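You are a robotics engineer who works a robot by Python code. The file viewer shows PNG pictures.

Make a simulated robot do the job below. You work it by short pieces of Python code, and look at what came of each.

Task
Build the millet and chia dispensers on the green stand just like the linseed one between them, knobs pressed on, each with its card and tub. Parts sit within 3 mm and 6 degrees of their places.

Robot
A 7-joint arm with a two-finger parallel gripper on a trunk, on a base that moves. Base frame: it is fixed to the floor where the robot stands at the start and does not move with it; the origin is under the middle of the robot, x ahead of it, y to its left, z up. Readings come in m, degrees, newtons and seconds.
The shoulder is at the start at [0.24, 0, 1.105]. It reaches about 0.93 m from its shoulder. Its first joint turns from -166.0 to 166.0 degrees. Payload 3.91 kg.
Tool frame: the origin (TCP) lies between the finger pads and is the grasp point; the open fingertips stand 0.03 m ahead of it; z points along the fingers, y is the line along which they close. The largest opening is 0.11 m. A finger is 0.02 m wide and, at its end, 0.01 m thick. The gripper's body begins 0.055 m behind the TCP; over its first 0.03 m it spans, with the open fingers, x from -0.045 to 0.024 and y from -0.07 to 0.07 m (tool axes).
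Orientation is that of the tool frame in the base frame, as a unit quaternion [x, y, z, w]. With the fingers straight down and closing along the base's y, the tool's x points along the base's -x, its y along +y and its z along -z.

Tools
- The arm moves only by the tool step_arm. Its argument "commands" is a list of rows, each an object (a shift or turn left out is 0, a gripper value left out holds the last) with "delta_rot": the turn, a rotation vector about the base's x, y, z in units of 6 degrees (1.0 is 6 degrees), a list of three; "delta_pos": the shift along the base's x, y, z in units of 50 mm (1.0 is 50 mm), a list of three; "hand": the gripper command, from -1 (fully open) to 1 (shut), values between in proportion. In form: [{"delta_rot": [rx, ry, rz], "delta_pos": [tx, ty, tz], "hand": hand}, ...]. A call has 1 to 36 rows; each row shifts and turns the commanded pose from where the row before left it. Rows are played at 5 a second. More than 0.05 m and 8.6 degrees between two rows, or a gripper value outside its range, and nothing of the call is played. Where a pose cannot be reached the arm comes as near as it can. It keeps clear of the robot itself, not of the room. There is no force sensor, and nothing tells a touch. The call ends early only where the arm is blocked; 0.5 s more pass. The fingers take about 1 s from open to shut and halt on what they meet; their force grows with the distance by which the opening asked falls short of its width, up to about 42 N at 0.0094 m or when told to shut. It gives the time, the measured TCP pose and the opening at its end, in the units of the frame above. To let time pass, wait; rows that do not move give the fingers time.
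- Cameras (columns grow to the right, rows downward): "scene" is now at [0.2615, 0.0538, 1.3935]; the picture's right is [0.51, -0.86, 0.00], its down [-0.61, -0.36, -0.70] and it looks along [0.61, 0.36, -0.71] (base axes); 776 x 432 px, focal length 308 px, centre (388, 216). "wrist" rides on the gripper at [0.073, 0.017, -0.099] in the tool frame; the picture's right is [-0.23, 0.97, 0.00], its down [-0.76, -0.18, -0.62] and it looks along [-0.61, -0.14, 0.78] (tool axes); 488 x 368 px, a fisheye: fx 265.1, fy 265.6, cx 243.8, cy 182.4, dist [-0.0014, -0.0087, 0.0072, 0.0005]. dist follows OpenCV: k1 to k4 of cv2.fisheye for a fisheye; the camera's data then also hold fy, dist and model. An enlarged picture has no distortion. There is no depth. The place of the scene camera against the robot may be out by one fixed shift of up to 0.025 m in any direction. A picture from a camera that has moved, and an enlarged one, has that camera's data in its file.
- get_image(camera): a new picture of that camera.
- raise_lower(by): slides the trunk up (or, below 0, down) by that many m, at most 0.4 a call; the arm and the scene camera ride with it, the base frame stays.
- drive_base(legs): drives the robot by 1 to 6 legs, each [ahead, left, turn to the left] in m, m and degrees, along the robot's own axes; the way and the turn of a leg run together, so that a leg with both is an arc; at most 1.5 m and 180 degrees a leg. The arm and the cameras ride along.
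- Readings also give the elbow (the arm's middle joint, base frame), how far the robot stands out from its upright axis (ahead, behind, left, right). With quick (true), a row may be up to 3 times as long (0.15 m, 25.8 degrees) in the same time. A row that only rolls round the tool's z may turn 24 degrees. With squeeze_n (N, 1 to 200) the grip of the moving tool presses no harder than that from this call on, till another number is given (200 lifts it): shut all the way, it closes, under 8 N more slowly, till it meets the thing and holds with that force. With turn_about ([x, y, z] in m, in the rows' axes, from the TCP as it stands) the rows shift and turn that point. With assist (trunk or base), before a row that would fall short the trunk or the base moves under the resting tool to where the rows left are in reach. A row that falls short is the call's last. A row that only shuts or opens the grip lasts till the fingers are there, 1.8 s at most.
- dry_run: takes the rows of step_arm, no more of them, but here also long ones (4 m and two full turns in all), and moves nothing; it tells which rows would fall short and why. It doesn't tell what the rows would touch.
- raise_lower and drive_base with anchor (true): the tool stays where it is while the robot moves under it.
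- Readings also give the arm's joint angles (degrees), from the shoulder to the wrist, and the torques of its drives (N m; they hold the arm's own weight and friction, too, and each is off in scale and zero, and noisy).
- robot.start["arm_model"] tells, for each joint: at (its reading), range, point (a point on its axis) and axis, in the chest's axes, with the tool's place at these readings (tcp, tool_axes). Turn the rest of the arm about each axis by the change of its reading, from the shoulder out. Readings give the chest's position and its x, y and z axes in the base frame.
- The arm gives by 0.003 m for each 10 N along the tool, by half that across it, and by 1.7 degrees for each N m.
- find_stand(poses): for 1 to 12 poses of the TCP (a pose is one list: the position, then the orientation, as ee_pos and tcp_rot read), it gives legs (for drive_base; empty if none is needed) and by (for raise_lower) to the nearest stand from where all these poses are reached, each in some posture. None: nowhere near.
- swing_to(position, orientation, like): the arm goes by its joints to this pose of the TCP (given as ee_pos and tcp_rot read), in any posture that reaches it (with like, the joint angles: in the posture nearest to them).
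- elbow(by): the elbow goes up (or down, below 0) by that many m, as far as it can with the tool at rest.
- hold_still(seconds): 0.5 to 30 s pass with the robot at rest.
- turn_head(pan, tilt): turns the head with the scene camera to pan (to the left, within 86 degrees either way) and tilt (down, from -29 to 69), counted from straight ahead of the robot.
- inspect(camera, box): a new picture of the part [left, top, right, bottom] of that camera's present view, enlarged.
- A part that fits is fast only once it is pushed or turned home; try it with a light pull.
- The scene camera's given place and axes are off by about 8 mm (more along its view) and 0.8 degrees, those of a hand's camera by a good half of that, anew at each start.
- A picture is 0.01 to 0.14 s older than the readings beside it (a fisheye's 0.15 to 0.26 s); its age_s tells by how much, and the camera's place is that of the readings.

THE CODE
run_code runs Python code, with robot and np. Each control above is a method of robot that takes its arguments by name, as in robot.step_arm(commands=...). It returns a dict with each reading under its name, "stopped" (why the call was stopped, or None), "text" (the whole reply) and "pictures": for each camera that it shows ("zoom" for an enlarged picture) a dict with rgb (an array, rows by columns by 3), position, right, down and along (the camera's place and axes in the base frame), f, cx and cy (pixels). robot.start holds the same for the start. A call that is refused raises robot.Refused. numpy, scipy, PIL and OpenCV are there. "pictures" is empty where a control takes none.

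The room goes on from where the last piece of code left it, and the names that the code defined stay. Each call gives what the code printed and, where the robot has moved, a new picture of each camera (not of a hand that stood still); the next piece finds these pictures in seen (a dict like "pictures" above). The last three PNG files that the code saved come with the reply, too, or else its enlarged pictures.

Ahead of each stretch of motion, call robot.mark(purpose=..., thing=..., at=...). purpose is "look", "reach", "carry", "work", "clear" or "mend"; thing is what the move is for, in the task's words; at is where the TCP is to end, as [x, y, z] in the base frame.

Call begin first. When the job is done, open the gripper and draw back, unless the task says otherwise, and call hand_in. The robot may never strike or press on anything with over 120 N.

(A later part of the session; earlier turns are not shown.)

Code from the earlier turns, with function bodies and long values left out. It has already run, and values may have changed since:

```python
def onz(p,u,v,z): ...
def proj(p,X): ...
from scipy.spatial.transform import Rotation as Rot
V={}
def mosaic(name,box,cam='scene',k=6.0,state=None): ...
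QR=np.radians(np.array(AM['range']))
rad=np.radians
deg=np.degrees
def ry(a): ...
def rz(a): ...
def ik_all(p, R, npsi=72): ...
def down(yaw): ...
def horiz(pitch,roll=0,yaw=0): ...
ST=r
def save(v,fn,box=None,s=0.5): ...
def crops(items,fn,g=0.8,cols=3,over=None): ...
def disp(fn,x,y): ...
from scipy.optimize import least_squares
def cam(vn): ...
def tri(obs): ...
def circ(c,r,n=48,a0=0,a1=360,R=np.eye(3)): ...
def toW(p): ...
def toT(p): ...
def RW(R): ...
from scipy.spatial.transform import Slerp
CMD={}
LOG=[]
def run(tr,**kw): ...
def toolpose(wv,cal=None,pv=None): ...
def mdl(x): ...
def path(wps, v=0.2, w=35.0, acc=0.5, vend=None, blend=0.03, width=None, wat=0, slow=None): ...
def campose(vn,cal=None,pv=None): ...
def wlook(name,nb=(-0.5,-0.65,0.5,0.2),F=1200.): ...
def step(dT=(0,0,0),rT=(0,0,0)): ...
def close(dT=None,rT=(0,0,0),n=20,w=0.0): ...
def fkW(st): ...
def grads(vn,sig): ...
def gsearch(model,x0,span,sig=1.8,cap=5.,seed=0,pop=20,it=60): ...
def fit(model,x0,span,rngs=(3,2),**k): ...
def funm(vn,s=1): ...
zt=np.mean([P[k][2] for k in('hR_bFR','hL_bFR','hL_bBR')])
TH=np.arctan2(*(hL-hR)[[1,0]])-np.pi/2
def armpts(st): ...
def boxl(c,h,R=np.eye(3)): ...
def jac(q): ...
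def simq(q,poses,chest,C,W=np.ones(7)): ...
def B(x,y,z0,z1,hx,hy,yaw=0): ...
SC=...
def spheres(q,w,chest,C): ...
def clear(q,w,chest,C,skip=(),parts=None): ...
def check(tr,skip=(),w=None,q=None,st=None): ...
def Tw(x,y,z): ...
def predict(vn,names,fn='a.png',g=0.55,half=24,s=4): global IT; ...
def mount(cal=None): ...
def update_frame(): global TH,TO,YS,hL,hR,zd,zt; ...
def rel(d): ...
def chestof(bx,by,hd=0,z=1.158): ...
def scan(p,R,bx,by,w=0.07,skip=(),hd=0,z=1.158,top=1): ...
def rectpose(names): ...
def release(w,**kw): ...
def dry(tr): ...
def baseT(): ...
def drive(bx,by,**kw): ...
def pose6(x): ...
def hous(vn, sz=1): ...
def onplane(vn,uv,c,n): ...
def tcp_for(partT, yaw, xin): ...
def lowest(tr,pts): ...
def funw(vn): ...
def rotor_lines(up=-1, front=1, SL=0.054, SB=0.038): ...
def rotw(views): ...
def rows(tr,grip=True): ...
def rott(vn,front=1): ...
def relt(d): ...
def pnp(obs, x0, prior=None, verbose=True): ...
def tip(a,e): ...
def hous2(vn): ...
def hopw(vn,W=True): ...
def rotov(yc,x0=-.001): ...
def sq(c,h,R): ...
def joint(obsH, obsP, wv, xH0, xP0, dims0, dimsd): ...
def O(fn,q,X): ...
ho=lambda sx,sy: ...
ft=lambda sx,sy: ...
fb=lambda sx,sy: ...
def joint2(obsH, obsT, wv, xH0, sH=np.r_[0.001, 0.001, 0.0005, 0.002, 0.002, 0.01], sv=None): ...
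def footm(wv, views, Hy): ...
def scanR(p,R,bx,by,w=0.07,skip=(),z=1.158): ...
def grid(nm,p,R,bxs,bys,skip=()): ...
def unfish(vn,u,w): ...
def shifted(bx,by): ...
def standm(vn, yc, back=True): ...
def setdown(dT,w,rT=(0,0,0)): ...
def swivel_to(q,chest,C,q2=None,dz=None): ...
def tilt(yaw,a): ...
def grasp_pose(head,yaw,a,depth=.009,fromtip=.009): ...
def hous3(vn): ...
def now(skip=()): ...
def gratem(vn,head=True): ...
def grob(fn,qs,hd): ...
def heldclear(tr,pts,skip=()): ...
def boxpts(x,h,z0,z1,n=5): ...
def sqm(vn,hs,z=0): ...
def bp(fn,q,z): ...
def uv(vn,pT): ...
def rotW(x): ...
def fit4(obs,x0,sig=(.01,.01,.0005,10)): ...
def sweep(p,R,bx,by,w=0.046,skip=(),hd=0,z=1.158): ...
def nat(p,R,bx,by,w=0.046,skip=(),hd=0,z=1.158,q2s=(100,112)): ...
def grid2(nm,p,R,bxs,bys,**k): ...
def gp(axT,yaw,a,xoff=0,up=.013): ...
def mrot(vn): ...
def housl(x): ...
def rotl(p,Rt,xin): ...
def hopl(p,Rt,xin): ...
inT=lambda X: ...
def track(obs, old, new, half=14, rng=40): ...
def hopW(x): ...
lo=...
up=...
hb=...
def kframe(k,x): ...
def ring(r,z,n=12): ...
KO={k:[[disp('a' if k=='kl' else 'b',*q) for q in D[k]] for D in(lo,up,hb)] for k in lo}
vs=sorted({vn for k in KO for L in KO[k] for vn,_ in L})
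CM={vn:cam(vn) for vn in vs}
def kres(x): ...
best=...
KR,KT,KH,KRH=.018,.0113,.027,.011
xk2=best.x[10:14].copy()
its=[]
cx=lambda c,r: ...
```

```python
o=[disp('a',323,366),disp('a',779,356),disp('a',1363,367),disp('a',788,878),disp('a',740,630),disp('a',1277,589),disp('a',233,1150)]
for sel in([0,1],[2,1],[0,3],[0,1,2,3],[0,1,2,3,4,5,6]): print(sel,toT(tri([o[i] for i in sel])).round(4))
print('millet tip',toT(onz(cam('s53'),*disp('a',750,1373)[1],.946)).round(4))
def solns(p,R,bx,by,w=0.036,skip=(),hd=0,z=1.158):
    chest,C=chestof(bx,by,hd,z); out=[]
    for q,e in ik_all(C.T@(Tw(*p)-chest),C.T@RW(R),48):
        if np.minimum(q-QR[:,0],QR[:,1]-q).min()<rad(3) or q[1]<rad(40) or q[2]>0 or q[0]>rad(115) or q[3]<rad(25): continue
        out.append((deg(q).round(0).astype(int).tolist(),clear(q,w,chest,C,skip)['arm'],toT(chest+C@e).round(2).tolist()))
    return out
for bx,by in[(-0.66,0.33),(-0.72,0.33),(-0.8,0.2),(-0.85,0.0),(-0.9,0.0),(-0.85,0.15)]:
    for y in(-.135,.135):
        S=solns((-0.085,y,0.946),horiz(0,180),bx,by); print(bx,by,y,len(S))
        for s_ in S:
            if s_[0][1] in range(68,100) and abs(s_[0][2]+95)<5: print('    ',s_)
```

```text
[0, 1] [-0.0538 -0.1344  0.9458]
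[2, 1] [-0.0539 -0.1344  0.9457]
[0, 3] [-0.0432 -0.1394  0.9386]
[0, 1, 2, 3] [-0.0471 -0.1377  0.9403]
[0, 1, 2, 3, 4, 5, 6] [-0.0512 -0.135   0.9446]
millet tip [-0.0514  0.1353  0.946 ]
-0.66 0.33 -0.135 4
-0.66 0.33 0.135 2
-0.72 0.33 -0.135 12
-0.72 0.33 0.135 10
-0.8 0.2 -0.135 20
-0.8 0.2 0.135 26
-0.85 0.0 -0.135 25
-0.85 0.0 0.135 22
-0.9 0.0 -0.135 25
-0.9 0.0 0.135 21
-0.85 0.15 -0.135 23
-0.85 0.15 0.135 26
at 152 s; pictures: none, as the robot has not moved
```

```python
for bx,by in[(-0.66,0.33),(-0.72,0.33),(-0.8,0.2),(-0.85,0.0),(-0.78,0.4)]:
    for y in(-.135,.135):
        S=solns((-0.085,y,0.946),horiz(0,180),bx,by); print(bx,by,y,len(S))
        for s_ in sorted(S,key=lambda s:s[0][1])[::max(1,len(S)//6)]: print('    ',s_)
print(ST['stands out'])
```

```text
-0.66 0.33 -0.135 4
     ([112, 99, -133, 98, -112, -46, 20], (0.086, 'flange', 'cardM'), [-0.53, -0.01, 1.19])
     ([112, 99, -133, 98, 68, 46, -160], (0.086, 'flange', 'cardM'), [-0.53, -0.01, 1.19])
     ([108, 103, -138, 98, -106, -52, 17], (0.086, 'flange', 'cardM'), [-0.51, -0.02, 1.21])
     ([108, 103, -138, 98, 74, 52, -163], (0.086, 'flange', 'cardM'), [-0.51, -0.02, 1.21])
-0.66 0.33 0.135 2
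     ([110, 98, -140, 139, -75, -51, -40], (0.086, 'flange', 'cardC'), [-0.52, -0.02, 1.18])
     ([110, 98, -140, 139, 105, 51, 140], (0.086, 'flange', 'cardC'), [-0.52, -0.02, 1.18])
-0.72 0.33 -0.135 12
     ([114, 82, -114, 93, -138, -28, 34], (0.086, 'flange', 'cardM'), [-0.59, -0.01, 1.09])
     ([112, 87, -119, 93, -126, -32, 27], (0.086, 'flange', 'cardM'), [-0.58, -0.01, 1.12])
     ([109, 92, -124, 93, -117, -37, 22], (0.086, 'flange', 'cardM'), [-0.57, -0.02, 1.15])
     ([105, 96, -129, 93, -109, -42, 18], (0.086, 'flange', 'cardM'), [-0.55, -0.02, 1.17])
     ([102, 100, -135, 93, -103, -47, 16], (0.086, 'flange', 'cardM'), [-0.53, -0.03, 1.2])
     ([98, 104, -141, 93, -97, -53, 15], (0.086, 'flange', 'cardM'), [-0.5, -0.03, 1.22])
-0.72 0.33 0.135 10
     ([112, 83, -128, 134, -64, -37, -53], (0.086, 'flange', 'cardC'), [-0.59, -0.01, 1.09])
     ([112, 83, -128, 134, 116, 37, 127], (0.086, 'flange', 'cardC'), [-0.59, -0.01, 1.09])
     ([108, 88, -131, 134, -65, -43, -49], (0.086, 'flange', 'cardC'), [-0.56, -0.02, 1.12])
     ([108, 88, -131, 134, 115, 43, 131], (0.086, 'flange', 'cardC'), [-0.56, -0.02, 1.12])
     ([103, 93, -134, 134, -65, -49, -45], (0.086, 'flange', 'cardC'), [-0.54, -0.03, 1.16])
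     ([103, 93, -134, 134, 115, 49, 135], (0.086, 'flange', 'cardC'), [-0.54, -0.03, 1.16])
     ([98, 98, -137, 134, -64, -55, -41], (0.086, 'flange', 'cardC'), [-0.51, -0.03, 1.18])
     ([98, 98, -137, 134, 116, 55, 139], (0.086, 'flange', 'cardC'), [-0.51, -0.03, 1.18])
     ([93, 103, -141, 134, -63, -62, -37], (0.086, 'flange', 'cardC'), [-0.47, -0.03, 1.21])
     ([93, 103, -141, 134, 117, 62, 143], (0.086, 'flange', 'cardC'), [-0.47, -0.03, 1.21])
-0.8 0.2 -0.135 20
     ([114, 56, -100, 108, 111, -4, 124], (0.086, 'flange', 'cardM'), [-0.65, -0.08, 0.95])
     ([111, 68, -107, 108, -99, -8, -18], (0.086, 'flange', 'cardM'), [-0.65, -0.12, 1.01])
     ([109, 73, -111, 108, 88, 14, 159], (0.086, 'flange', 'cardM'), [-0.64, -0.13, 1.04])
     ([104, 84, -119, 108, -84, -26, -19], (0.086, 'flange', 'cardM'), [-0.61, -0.15, 1.11])
     ([101, 90, -123, 108, 99, 33, 162], (0.086, 'flange', 'cardM'), [-0.6, -0.16, 1.14])
     ([93, 99, -132, 108, -75, -44, -14], (0.086, 'flange', 'cardM'), [-0.55, -0.16, 1.19])
     ([89, 104, -137, 108, 107, 50, 169], (0.086, 'flange', 'cardM'), [-0.53, -0.16, 1.22])
-0.8 0.2 0.135 26
     ([111, 40, -121, 134, -27, -33, -122], (0.086, 'flange', 'cardC'), [-0.61, -0.02, 0.87])
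     ([101, 52, -120, 134, -37, -40, -102], (0.086, 'flange', 'cardC'), [-0.58, -0.07, 0.92])
     ([93, 64, -122, 134, -42, -49, -87], (0.086, 'flange', 'cardC'), [-0.55, -0.12, 0.98])
     ([85, 76, -125, 134, -44, -58, -74], (0.086, 'flange', 'cardC'), [-0.5, -0.14, 1.05])
     ([77, 87, -130, 134, -43, -68, -63], (0.086, 'flange', 'cardC'), [-0.45, -0.14, 1.11])
     ([67, 97, -136, 134, -40, -77, -52], (0.086, 'flange', 'cardC'), [-0.4, -0.12, 1.18])
     ([57, 106, -144, 134, -36, -85, -41], (0.086, 'flange', 'cardC'), [-0.35, -0.08, 1.23])
-0.85 0.0 -0.135 25
     ([104, 42, -106, 123, -15, -24, -126], (0.086, 'flange', 'cardM'), [-0.63, -0.24, 0.88])
     ([98, 55, -110, 123, 148, 30, 81], (0.086, 'flange', 'cardM'), [-0.62, -0.29, 0.94])
     ([92, 67, -114, 123, 139, 38, 100], (0.086, 'flange', 'cardM'), [-0.59, -0.33, 1.0])
     ([86, 79, -120, 123, 136, 47, 115], (0.086, 'flange', 'cardM'), [-0.56, -0.35, 1.07])
     ([79, 90, -126, 123, 135, 56, 127], (0.086, 'flange', 'cardM'), [-0.51, -0.35, 1.14])
     ([70, 100, -134, 123, 137, 65, 138], (0.086, 'flange', 'cardM'), [-0.47, -0.33, 1.2])
     ([60, 108, -144, 123, 141, 74, 148], (0.086, 'flange', 'cardM'), [-0.42, -0.29, 1.24])
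-0.85 0.0 0.135 22
     ([58, 42, -106, 123, -42, -66, -106], (0.086, 'flange', 'cardC'), [-0.46, -0.18, 0.88])
     ([55, 48, -108, 123, 139, 71, 80], (0.086, 'flange', 'cardC'), [-0.43, -0.19, 0.91])
     ([50, 60, -112, 123, -36, -79, -90], (0.086, 'flange', 'cardC'), [-0.39, -0.21, 0.97])
     ([47, 66, -114, 123, 146, 83, 96], (0.086, 'flange', 'cardC'), [-0.36, -0.21, 1.0])
     ([41, 78, -120, 123, -27, -89, -73], (0.086, 'flange', 'cardC'), [-0.32, -0.2, 1.07])
     ([37, 84, -123, 123, 157, 92, 113], (0.086, 'flange', 'cardC'), [-0.31, -0.19, 1.1])
     ([29, 94, -130, 123, -15, -97, -54], (0.086, 'flange', 'cardC'), [-0.28, -0.15, 1.16])
     ([15, 108, -143, 123, -2, -100, -35], (0.086, 'flange', 'cardC'), [-0.26, -0.07, 1.24])
-0.78 0.4 -0.135 29
     ([90, 41, -44, 71, 107, -49, 106], (0.086, 'flange', 'cardM'), [-0.52, 0.14, 0.9])
     ([98, 48, -61, 71, 123, -42, 100], (0.086, 'flange', 'cardM'), [-0.55, 0.12, 0.93])
     ([102, 56, -76, 71, 143, -35, 91], (0.086, 'flange', 'cardM'), [-0.57, 0.1, 0.96])
     ([103, 65, -89, 71, -13, 32, -104], (0.086, 'flange', 'cardM'), [-0.58, 0.07, 1.0])
     ([101, 78, -107, 71, 26, 33, -128], (0.086, 'flange', 'cardM'), [-0.57, 0.05, 1.07])
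     ([98, 86, -118, 71, 48, 38, -140], (0.086, 'flange', 'cardM'), [-0.56, 0.04, 1.11])
     ([93, 93, -131, 71, 66, 46, -147], (0.086, 'flange', 'cardM'), [-0.53, 0.04, 1.15])
     ([86, 99, -144, 71, 80, 54, -150], (0.086, 'flange', 'cardM'), [-0.5, 0.04, 1.18])
-0.78 0.4 0.135 16
     ([112, 71, -115, 120, -64, -18, -54], (0.086, 'flange', 'cardC'), [-0.64, 0.08, 1.03])
     ([109, 77, -118, 120, -67, -24, -46], (0.086, 'flange', 'cardC'), [-0.63, 0.06, 1.06])
     ([106, 83, -121, 120, -68, -30, -41], (0.086, 'flange', 'cardC'), [-0.61, 0.05, 1.09])
     ([103, 88, -124, 120, -68, -36, -36], (0.086, 'flange', 'cardC'), [-0.59, 0.04, 1.13])
     ([99, 93, -128, 120, -68, -42, -32], (0.086, 'flange', 'cardC'), [-0.57, 0.04, 1.16])
     ([95, 98, -132, 120, -66, -48, -29], (0.086, 'flange', 'cardC'), [-0.54, 0.04, 1.19])
     ([90, 103, -137, 120, -65, -54, -25], (0.086, 'flange', 'cardC'), [-0.52, 0.04, 1.21])
     ([85, 107, -142, 120, -63, -59, -22], (0.086, 'flange', 'cardC'), [-0.49, 0.05, 1.24])
[0.662, 0.34, 0.34, 0.34]
at 152 s; pictures: none, as the robot has not moved
```

```python
SC['hopM']=B(0.0,0.135,0.985,1.103,0.049,0.049)
k=V['s39']['rgb'].shape[1]/1600; k2=V['s40']['rgb'].shape[1]/1600
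print('rivet on X=.425:',toT(onplane('s40',np.array([1164,30])*k2,Tw(.425,0,0),RW(np.eye(3))[:,0])).round(3))
save(V['w41'],'a.png',box=(0,500,1500,1080),s=1)
pk=np.array([0.2814,-0.2248,zt+KH+0.012]); yk=168.8; b=baseT()
sweep(pk,down(yk),b[0],b[1],hd=b[2],skip=('knob2',),w=.055)
C0=dict(CMD); CMD['w']=0.11
tr=path([(rel((0,0,.07)),None),(Tw(0.10,0.11,1.19),RW(down(178))),(Tw(0.24,-0.08,1.12),RW(down(172))),(Tw(pk[0],pk[1],0.98),RW(down(yk))),(Tw(pk[0],pk[1],0.885),RW(down(yk)))],v=0.24,blend=0.04,width=0.056,wat=0.2)
Q=check(tr,skip=('hopM',)); CMD.update(C0); print([(toT(p).round(3).tolist(),w) for p,R,w in tr[:6]])
print([ (nat(toT(p),rz(-TH)@R,b[0],b[1],hd=b[2],w=.026,q2s=(95,)) or [(np.nan,)])[0][0] for p,R,_ in tr])
```

```text
rivet on X=.425: [ 0.425 -0.274  0.829]
   ([43, 62, -68, 68, 56, -97, -153], (0.041, 'upper', 'hopC'), [-0.07, -0.29, 1.0])
   ([44, 64, -73, 68, 60, -95, -152], (0.046, 'upper', 'hopC'), [-0.07, -0.3, 1.01])
   ([45, 67, -77, 68, 64, -92, -151], (0.05, 'upper', 'hopC'), [-0.07, -0.31, 1.02])
   ([46, 70, -82, 68, 68, -90, -149], (0.054, 'upper', 'hopC'), [-0.07, -0.31, 1.04])
   ([46, 73, -86, 68, 72, -87, -149], (0.056, 'upper', 'hopC'), [-0.07, -0.32, 1.05])
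   ([46, 75, -90, 68, 76, -84, -148], (0.056, 'upper', 'hopC'), [-0.06, -0.32, 1.07])
   ([46, 78, -94, 68, 81, -82, -147], (0.055, 'upper', 'hopC'), [-0.06, -0.32, 1.08])
   ([46, 81, -98, 68, 85, -79, -147], (0.054, 'upper', 'hopC'), [-0.06, -0.32, 1.1])
   ([45, 84, -103, 68, 89, -76, -147], (0.054, 'upper', 'hopC'), [-0.06, -0.32, 1.11])
   ([44, 86, -107, 68, 93, -73, -147], (0.054, 'upper', 'hopC'), [-0.05, -0.32, 1.12])
   ([44, 89, -111, 68, 97, -70, -147], (0.054, 'upper', 'hopC'), [-0.05, -0.32, 1.14])
   ([43, 92, -115, 68, 101, -68, -147], (0.054, 'upper', 'hopC'), [-0.04, -0.31, 1.15])
   ([41, 94, -119, 68, 106, -65, -148], (0.055, 'upper', 'hopC'), [-0.04, -0.31, 1.17])
   ([40, 96, -123, 68, 110, -62, -149], (0.056, 'upper', 'hopC'), [-0.04, -0.3, 1.18])
   ([38, 99, -128, 68, 115, -60, -150], (0.057, 'upper', 'hopC'), [-0.03, -0.3, 1.19])
   ([36, 101, -132, 68, 120, -57, -152], (0.059, 'upper', 'hopC'), [-0.03, -0.29, 1.2])
   ([34, 103, -137, 68, 125, -55, -154], (0.06, 'upper', 'hopC'), [-0.02, -0.28, 1.21])
   ([32, 105, -141, 68, 131, -53, -156], (0.06, 'elbow', 'hopC'), [-0.02, -0.27, 1.22])
   hand (0.044, 'cam', 'door') (0.006, 'finger', 'table')
18 rows; clear {'finger': (0.017, 'finger', 'lin', 0), 'hand': (0.032, 'body', 'linC', 0), 'arm': (0.063, 'upper', 'hopC', 17)} 
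 q end [  48.   84.  -93.   72.   85.  -86. -146.] limit margin [116.  13.  54.  28.  46.  11.  26.]
[([0.001, 0.135, 1.117], 0.11), ([0.002, 0.135, 1.146], 0.11), ([0.02, 0.13, 1.174], 0.11), ([0.059, 0.12, 1.184], 0.11), ([0.098, 0.102, 1.185], 0.056), ([0.128, 0.072, 1.176], 0.056)]
[0.033, 0.046, 0.058, 0.06, 0.06, 0.06, 0.061, 0.064, 0.052, 0.056, 0.072, 0.075, 0.077, 0.087, 0.082, 0.08, 0.077, 0.074]
at 152 s; pictures: a.png
```

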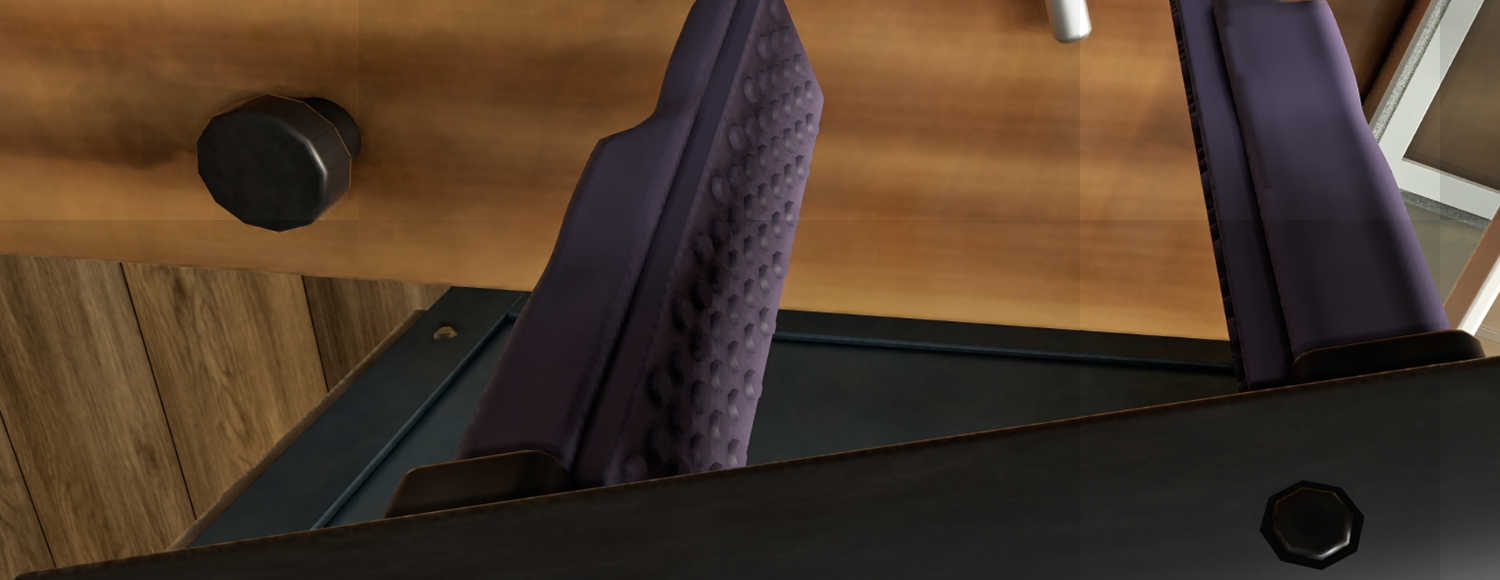

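```python
setdown((0,-0.0005,-0.001),0.11)
robot.mark(purpose='clear',thing='hopper for the millet dispenser',at=[float(x) for x in rel((0,0,.07))])
yk=138.8
tr=path([(rel((0,0,.07)),None),(Tw(0.10,0.11,1.19),RW(down(175))),(Tw(0.24,-0.08,1.12),RW(down(155))),(Tw(pk[0],pk[1]-.001,0.98),RW(down(yk))),(Tw(pk[0],pk[1]-.001,0.875),RW(down(yk)))],v=0.24,blend=0.04,width=0.056,wat=0.2)
Q=check(tr,skip=('hopM',))
if ST['grip_width']>0.105:
    robot.mark(purpose='reach',thing='knob for the chia dispenser',at=[float(x) for x in Tw(*pk)])
    run(tr); print(now())
    wlook('w54',nb=(-0.4,-0.65,0.4,0.15))
    def knobl(c,R): return [c+ring(KR,KT)[list(range(12))+[0]]@R.T,c+ring(.0176,.0006)[list(range(12))+[0]]@R.T,c+circ([0,0,KH],KRH)@R.T]
    crops([('w54',*uv('w54',(pk[0],pk[1],.8)),170,3)],'a.png',0.55,1,over=knobl(*kframe('k2',xk2)))
```

```text
t 153.2 stop None T [0.002  0.1355 1.1054] err mm [0.8 1.1 0.2] deg [ 0.14 -0.06 -0.1 ] w 0.1098 
 q [28.4, 107.4, -75.2, 119.9, 112.0, -93.4, -86.5] tau [-1.09, 12.12, 8.51, -2.93, -0.12, 0.08, -0.01] elbowT [-0.01  -0.223  1.276] chest z 1.1583
18 rows; clear {'finger': (0.016, 'finger', 'lin', 0), 'hand': (0.031, 'body', 'linC', 0), 'arm': (0.063, 'upper', 'hopC', 17)} 
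 q end [  48.   85.  -96.   71.   87.  -83. -116.] limit margin [116.  13.  51.  28.  46.  12.  56.]
t 157.2 stop None T [ 0.2838 -0.2248  0.8761] err mm [2.4 1.  1.1] deg [0.21 0.15 0.36] w 0.0561 
 q [47.3, 85.4, -95.8, 70.9, 87.7, -83.1, -116.2] tau [-1.04, 20.07, 8.77, 0.17, -0.09, 0.12, 0.04] elbowT [-0.058 -0.33   1.124] chest z 1.1583
{'finger': (0.038, 'finger', 'knob2'), 'hand': (0.069, 'cam', 'door'), 'arm': (0.062, 'upper', 'hopC')}
w54 tool T [ 0.2824 -0.2229  0.876 ] vs cmd [1.  2.9 1. ] [0.11 0.17 0.32]
at 157 s; pictures: scene, wrist, a.png
```

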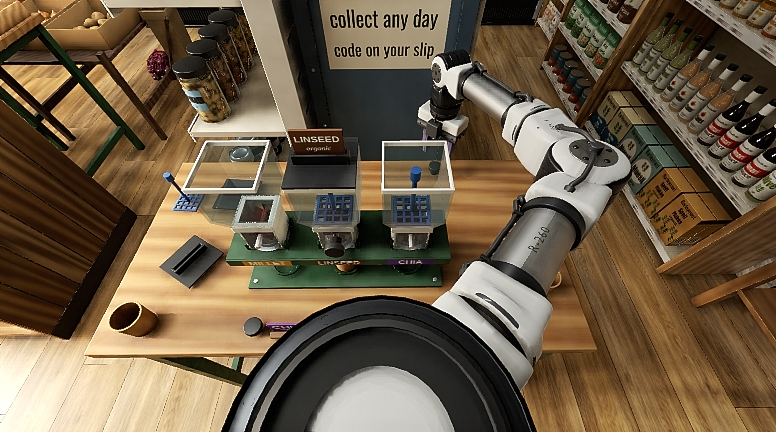

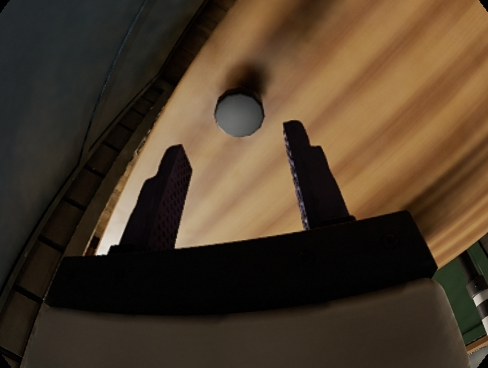

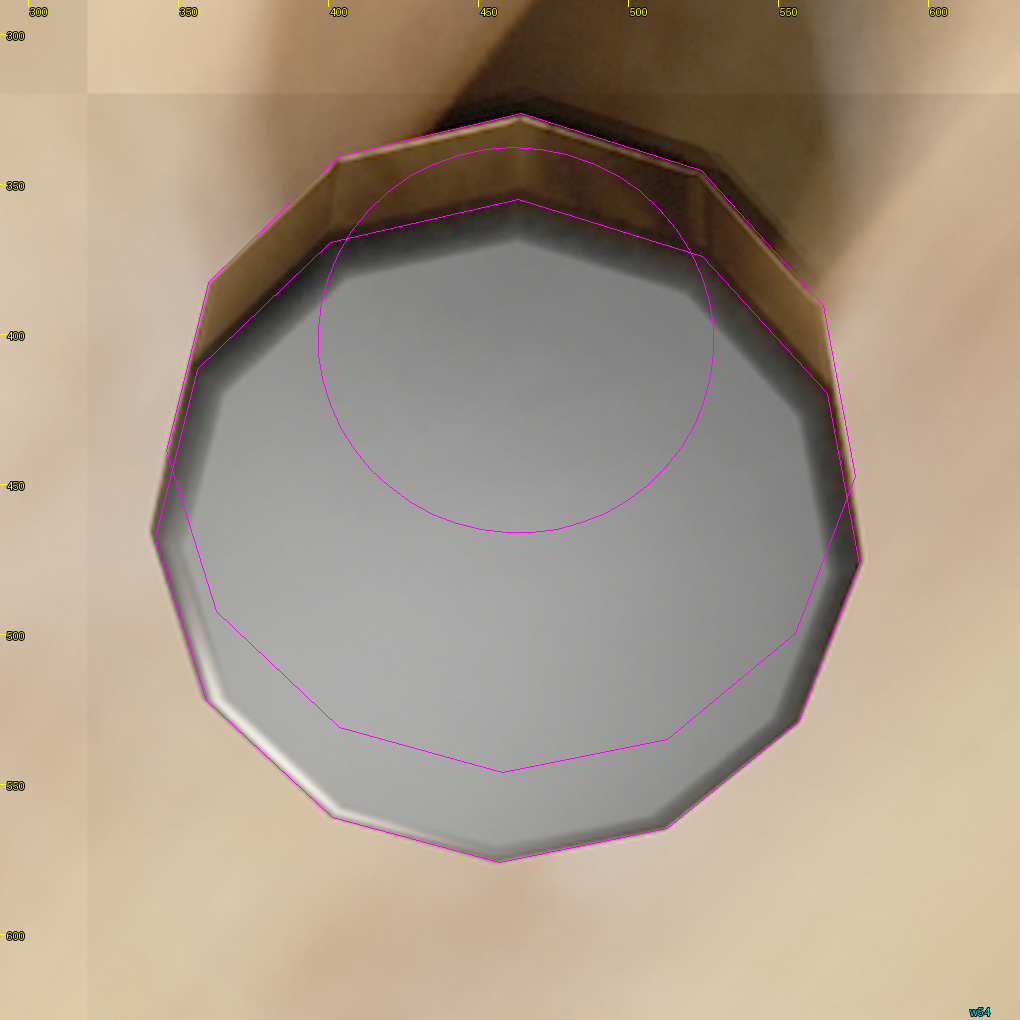

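```python
tr=path([(rel((-0.001,-0.0015,-0.02)),None),(rel((-0.001,-0.0015,-0.0575)),None)],v=0.1,slow=(0.02,0.05),blend=0.01); run(tr)
close(n=30)
wlook('w55',nb=(-0.4,-0.5,0.4,0.3)); mosaic('s55',(165,120,470,280),state=ST)
p,Rt=toolpose('w55'); c,R=kframe('k2',xk2); xkin=np.r_[(c-p)@Rt,Rot.from_matrix(Rt.T@R@rz(rad(-120))).as_rotvec()]; print(xkin[:3].round(4),deg(xkin[3:]).round(1))
crops([('w55',*uv('w55',(pk[0],pk[1],.8)),220,2.5)],'a.png',0.55,1,over=knobl(c,R))
for y in(.135,-.135): fit(sqm(['s55'],(.049,.046)),[0,y,1.100,0],[.004,.003,.0003,1.5])
crops([('s55',*uv('s55',(0,y,1.04)),390,1) for y in(.135,-.135)],'b.png',0.7,2,over=hopW([0,.135,1.1,0])+hopW([0,-.135,1.1,0]))
```

```text
t 158.7 stop None T [ 0.2814 -0.226   0.8176] err mm [1.  1.3 0.1] deg [0.15 0.05 0.36] w 0.0561 
 q [46.7, 81.3, -98.8, 68.5, 85.1, -78.7, -117.2] tau [-0.73, 19.93, 8.84, 0.51, -0.01, -0.03, 0.02] elbowT [-0.058 -0.325  1.097] chest z 1.1576
t 160.8 stop None T [ 0.2815 -0.2263  0.8176] err mm [1.1 1.  0.1] deg [ 0.1  -0.05  0.14] w 0.0341 
 q [46.8, 81.2, -98.7, 68.5, 85.0, -78.7, -117.0] tau [-1.2, 19.93, 8.58, 0.24, -0.05, 0.06, -0.03] elbowT [-0.058 -0.325  1.097] chest z 1.1578
w55 tool T [ 0.281  -0.2253  0.8176] vs cmd [0.6 2.  0.1] [ 0.14 -0.    0.03]
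[-0.     -0.0006  0.0122] [-0.1  0.1 15. ]
score 1.0 {'s55': (0.25, 0.67)} [ 0.0014  0.1359  1.0996 -0.1288]
score 0.92 {'s55': (0.56, 0.58)} [-0.0034 -0.1339  1.1005 -0.3745]
at 161 s; pictures: scene, wrist, a.png, b.png
```

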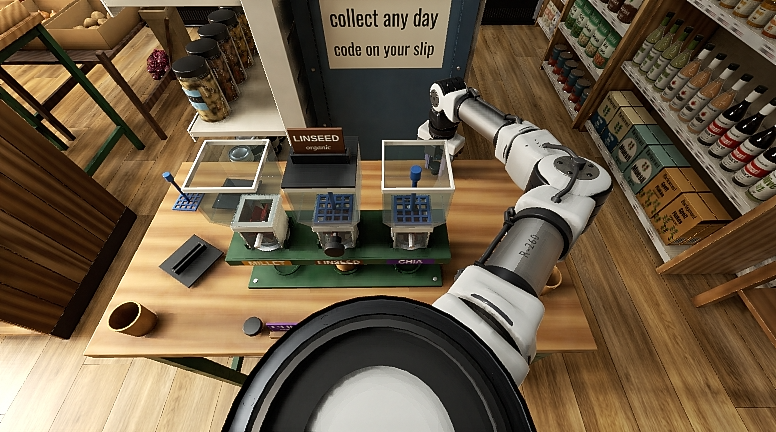

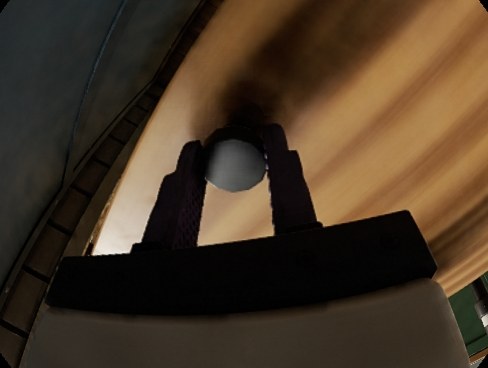

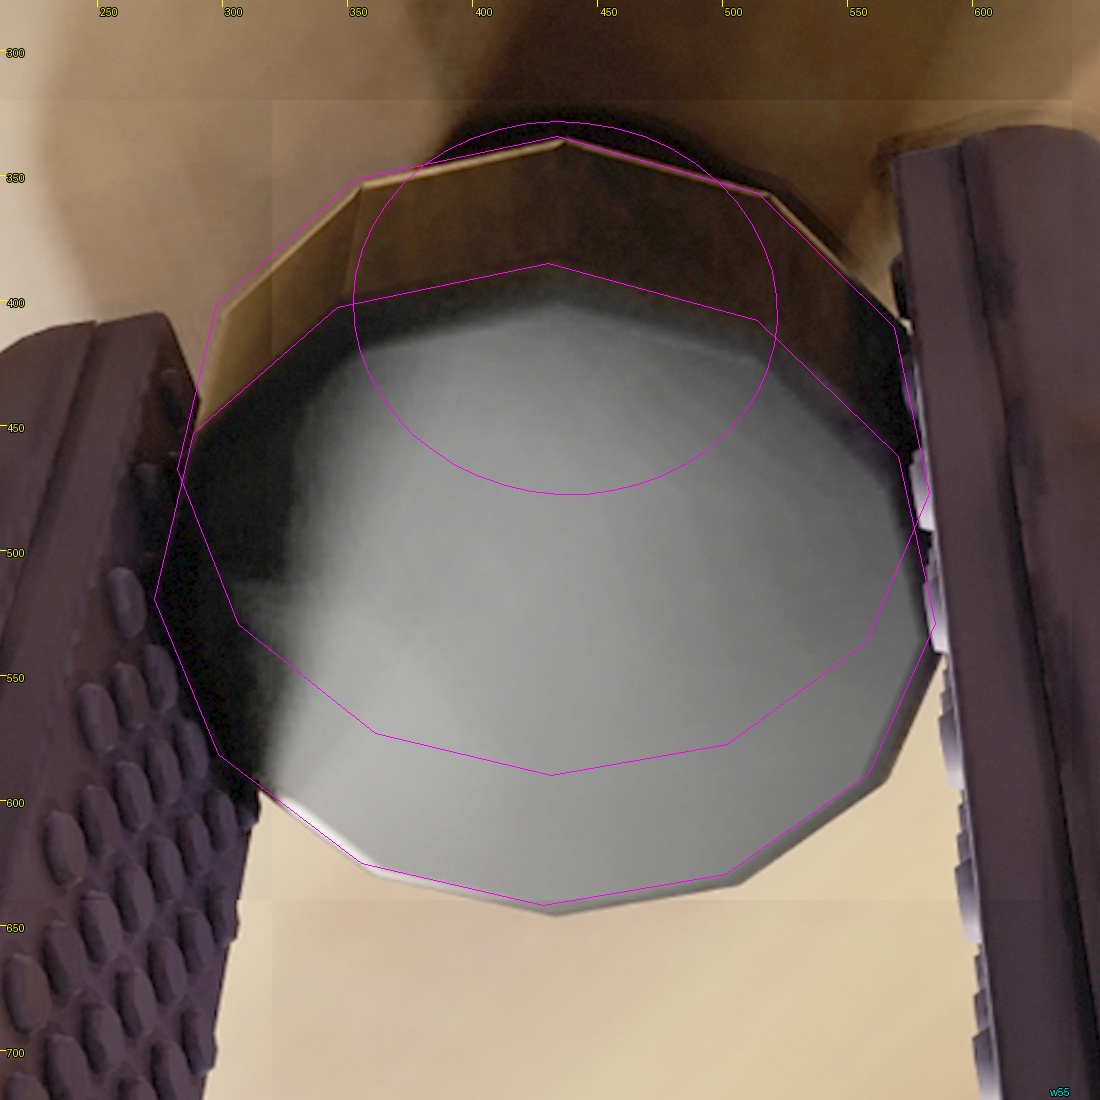

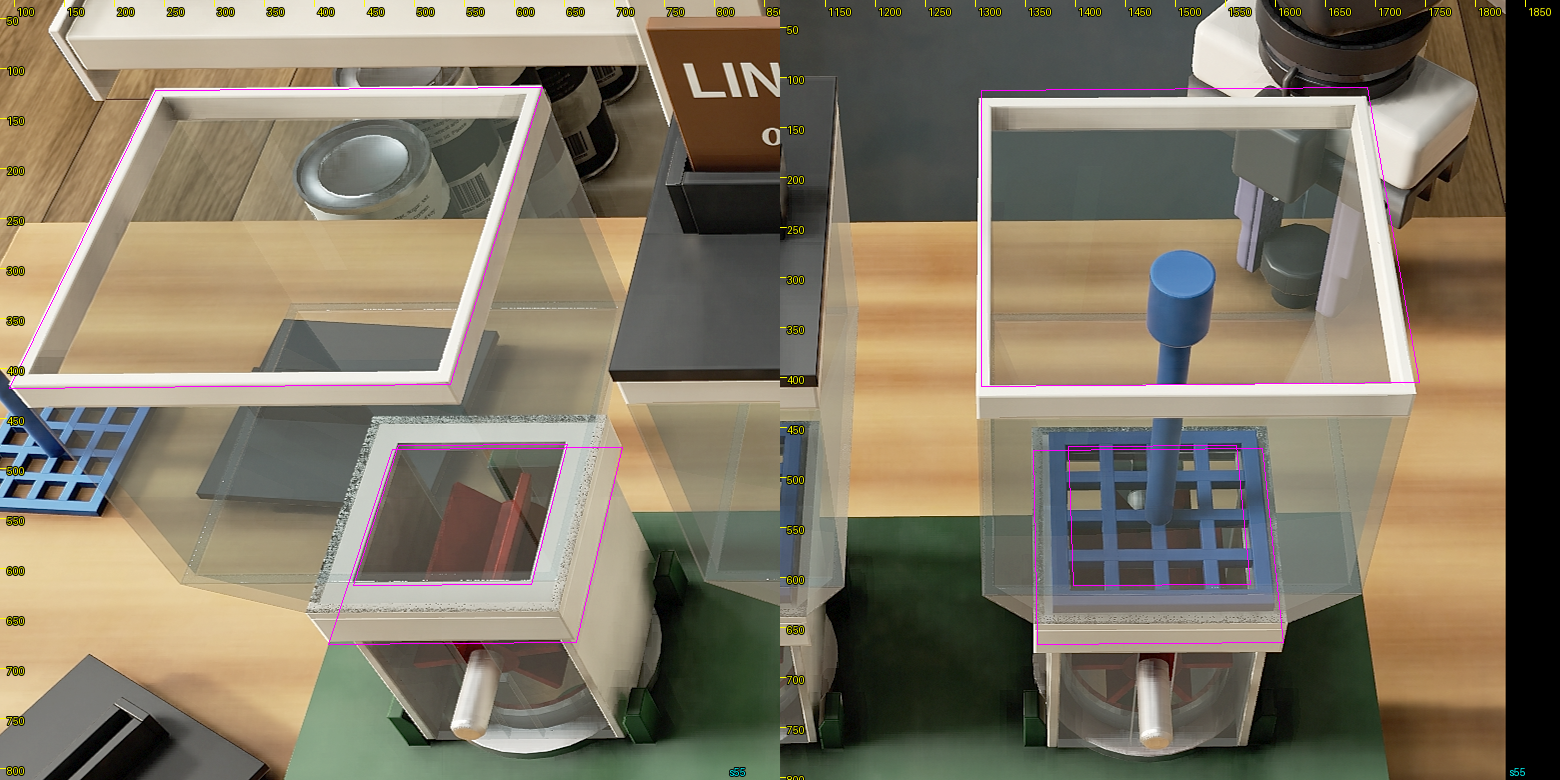

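```python
SC.pop('knob2'); SC['hopM']=B(0.001,0.1355,0.985,1.103,0.049,0.049); SC['hopC']=B(-0.003,-0.134,0.985,1.103,0.049,0.049)
for roll in(165,195):
    print(roll,'cam offset',(horiz(0,roll)@[.073,.017,-.099]).round(3))
tr1=path([(rel((0,0,.06)),None),(Tw(0.24,-0.30,0.95),None),(Tw(0.13,-0.36,0.99),None)],v=0.22,blend=0.04); Q1=check(tr1)
C0=dict(CMD)
for F_ in[(-0.84,-0.03),(-0.84,-0.08),(-0.88,-0.05)]:
  for roll in(165,195):
    st,d=shifted(*F_); CMD['p'],CMD['R']=tr1[-1][0]+d,tr1[-1][1]
    Rp=RW(horiz(0,roll)); mid=Slerp([0,1],Rot.from_matrix([CMD['R'],Rp]))(0.65).as_matrix()
    tr2=path([(Tw(-0.16,-0.2,0.965),mid),(Tw(-0.15,-0.135,0.946),Rp),(Tw(-0.105,-0.135,0.946),Rp)],v=0.2,w=40,blend=0.03)
    print(F_,roll,toT(CMD['p']).round(3)); Q2=check(tr2,q=Q1[-1],st=st); print('   max step',deg(np.abs(np.diff(Q2,axis=0)).max(0)).round(0),'min|q6|',deg(np.abs(Q2[:,5]).min()).round(0))
CMD.update(C0)
```

```text
165 cam offset [-0.099  0.002  0.075]
195 cam offset [-0.099 -0.035  0.066]
9 rows; clear {'finger': (0.018, 'finger', 'table', 0), 'hand': (0.072, 'cam', 'door', 0), 'arm': (0.056, 'upper', 'hopC', 0)} 
 q end [  79.   95.  -89.   97.   95.  -91. -122.] limit margin [85. 29. 49. 50. 69. 24. 50.]
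(-0.84, -0.03) 165 [-0.144 -0.308  0.99 ]
16 rows; clear {'finger': (0.034, 'finger', 'deck', 15), 'hand': (0.068, 'body', 'cardM', 15), 'arm': (0.097, 'flange', 'cardM', 15)} 
 q end [  97.   59. -117.  129.  -38.  -38. -108.] limit margin [61. 29. 26.  6. 71. 26. 51.]
   max step [ 4.  5.  5.  7. 13.  6.  2.] min|q6| 38.0
(-0.84, -0.03) 195 [-0.144 -0.308  0.99 ]
15 rows; clear {'finger': (0.034, 'finger', 'deck', 14), 'hand': (0.068, 'body', 'cardM', 14), 'arm': (0.097, 'flange', 'cardM', 14)} 
 q end [ 107.   43. -115.  129.  -23.  -29. -105.] limit margin [50. 30. 27.  6. 71. 26. 51.]
   max step [ 4.  7.  5.  7. 13.  8.  3.] min|q6| 29.0
(-0.84, -0.08) 165 [-0.144 -0.358  0.99 ]
16 rows; clear {'finger': (0.034, 'finger', 'deck', 15), 'hand': (0.068, 'body', 'cardM', 15), 'arm': (0.097, 'flange', 'cardM', 15)} 
 q end [  83.   70. -121.  131.  -41.  -56.  -95.] limit margin [75. 29. 22.  3. 71. 26. 51.]
   max step [ 3.  3.  5.  8. 13.  5.  3.] min|q6| 56.0
(-0.84, -0.08) 195 [-0.144 -0.358  0.99 ]
15 rows; clear {'finger': (0.034, 'finger', 'deck', 14), 'hand': (0.068, 'body', 'cardM', 14), 'arm': (0.097, 'flange', 'cardM', 14)} 
 q end [  96.   50. -117.  131.  -36.  -42.  -89.] limit margin [62. 30. 24.  3. 71. 26. 52.]
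   max step [ 4.  5.  6.  8. 14.  6.  4.] min|q6| 42.0
(-0.88, -0.05) 165 [-0.184 -0.328  0.99 ]
16 rows; clear {'finger': (0.034, 'finger', 'deck', 15), 'hand': (0.068, 'body', 'cardM', 15), 'arm': (0.097, 'flange', 'cardM', 15)} 
 q end [  85.   64. -114.  124.  -38.  -45. -100.] limit margin [73. 29. 29. 10. 71. 26. 51.]
   max step [ 3.  4.  4.  6. 13.  5.  3.] min|q6| 45.0
(-0.88, -0.05) 195 [-0.184 -0.328  0.99 ]
15 rows; clear {'finger': (0.034, 'finger', 'deck', 14), 'hand': (0.068, 'body', 'cardM', 14), 'arm': (0.097, 'flange', 'cardM', 14)} 
 q end [  93.   46. -109.  124.  -29.  -34.  -95.] limit margin [64. 30. 32. 11. 71. 26. 51.]
   max step [ 4.  7.  4.  7. 13.  7.  4.] min|q6| 34.0
at 161 s; pictures: none, as the robot has not moved
```

```python
robot.mark(purpose='carry',thing='knob for the chia dispenser',at=[float(x) for x in Tw(-0.075,-0.135,0.946)])
tr1=path([(rel((0,0,.06)),None),(Tw(0.25,-0.29,0.95),None),(Tw(0.17,-0.35,0.99),None)],v=0.22,blend=0.04); check(tr1); run(tr1,squeeze_n=200)
drive(-0.87,-0.04); print(now())
Rp=RW(horiz(0,195)); mid=Slerp([0,1],Rot.from_matrix([CMD['R'],Rp]))(0.7).as_matrix()
tr2=path([(Tw(-0.155,-0.19,0.965),mid),(Tw(-0.145,-0.135,0.946),Rp),(Tw(-0.11,-0.135,0.946),Rp)],v=0.2,w=40,blend=0.03); Q2=check(tr2); dry(tr2)
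```

```text
9 rows; clear {'finger': (0.016, 'finger', 'table', 0), 'hand': (0.072, 'cam', 'door', 0), 'arm': (0.056, 'upper', 'hopC', 0)} 
 q end [  72.   95.  -89.   89.   95.  -91. -122.] limit margin [92. 29. 49. 58. 69. 24. 50.]
t 163.2 stop None T [ 0.1708 -0.3489  0.9906] err mm [0.8 1.1 0.6] deg [ 0.1  -0.05  0.14] w 0.0339 
 q [71.8, 94.5, -89.0, 89.4, 94.6, -91.0, -122.1] tau [-0.81, 17.92, 9.86, -0.82, -0.01, 0.04, 0.06] elbowT [-0.182 -0.422  1.186] chest z 1.1569
base [-0.8568 -0.0391 -1.5859]
t 169.7 stop stopped in leg 1: the robot was blocked (the scanner: something stands in the base's way); the commanded pose is now the measured one T [-0.1235 -0.3167  0.9901] err mm [0. 0. 0.] deg [0. 0. 0.] w 0.0339 
 q [71.7, 94.4, -89.1, 89.3, 94.6, -91.0, -122.2] tau [-1.26, 17.39, 9.59, -0.93, -0.08, 0.06, -0.07] elbowT [-0.478 -0.382  1.186] chest z 1.1575
{'finger': (0.113, 'finger', 'deck'), 'hand': (0.081, 'body', 'hopC'), 'arm': (0.113, 'flange', 'hopC')}
15 rows; clear {'finger': (0.038, 'finger', 'deck', 14), 'hand': (0.069, 'body', 'cardM', 14), 'arm': (0.1, 'flange', 'cardM', 14)} 
 q end [ 100.   46. -113.  128.  -29.  -33.  -97.] limit margin [59. 30. 30.  8. 71. 26. 51.]
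['every row is in reach']
at 170 s; pictures: scene, wrist
```

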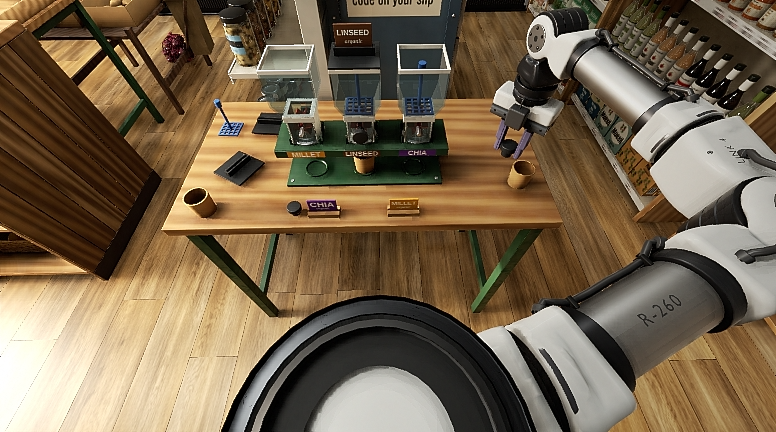

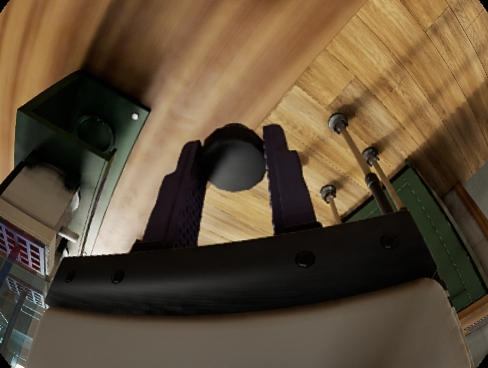

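```python
print(LOG[-1]['text'][-400:])
v=mosaic('s56',(175,15,545,230),state=ST); save(v,'a.png',s=1600/v['rgb'].shape[1])
run(tr2); print(now())
wlook('w57',nb=(-0.6,-0.9,0.6,0.3)); mosaic('s57',(330,85,470,185),state=ST)
save(V['w57'],'b.png',s=1); save(V['s57'],'c.png',s=1.5)
```

```text
vel left (down, up): [-0.673, 0.01]
robot x, y, heading: [-0.0726, 0.0209, 11.6]
stands out: [0.807, 0.34, 0.34, 0.392]
chest position: [0.0665, 0.0464, 1.1575]
chest axes: [[0.9797, 0.2004, 0.0], [-0.2004, 0.9797, 0.0], [0.0, 0.0, 1.0]]
head pan, tilt: [-0.1, 54.9]
stopped in leg 1: the robot was blocked (the scanner: something stands in the base's way); the commanded pose is now the measured one
t 173.1 stop None T [-0.1112 -0.1349  0.9467] err mm [-1.2  0.1  0.7] deg [ 0.21 -0.03 -0.09] w 0.0339 
 q [99.5, 46.7, -113.8, 128.0, -30.1, -33.5, -95.1] tau [-1.27, 6.1, 6.75, 6.04, -0.68, 0.41, -0.03] elbowT [-0.632 -0.301  0.905] chest z 1.1607
{'finger': (0.038, 'finger', 'deck'), 'hand': (0.07, 'body', 'cardM'), 'arm': (0.1, 'flange', 'cardM')}
w57 tool T [-0.1109 -0.1337  0.9461] vs cmd [-0.9  1.3  0.1] [ 0.09 -0.03 -0.04]
at 173 s; pictures: scene, wrist, a.png, b.png, c.png
```

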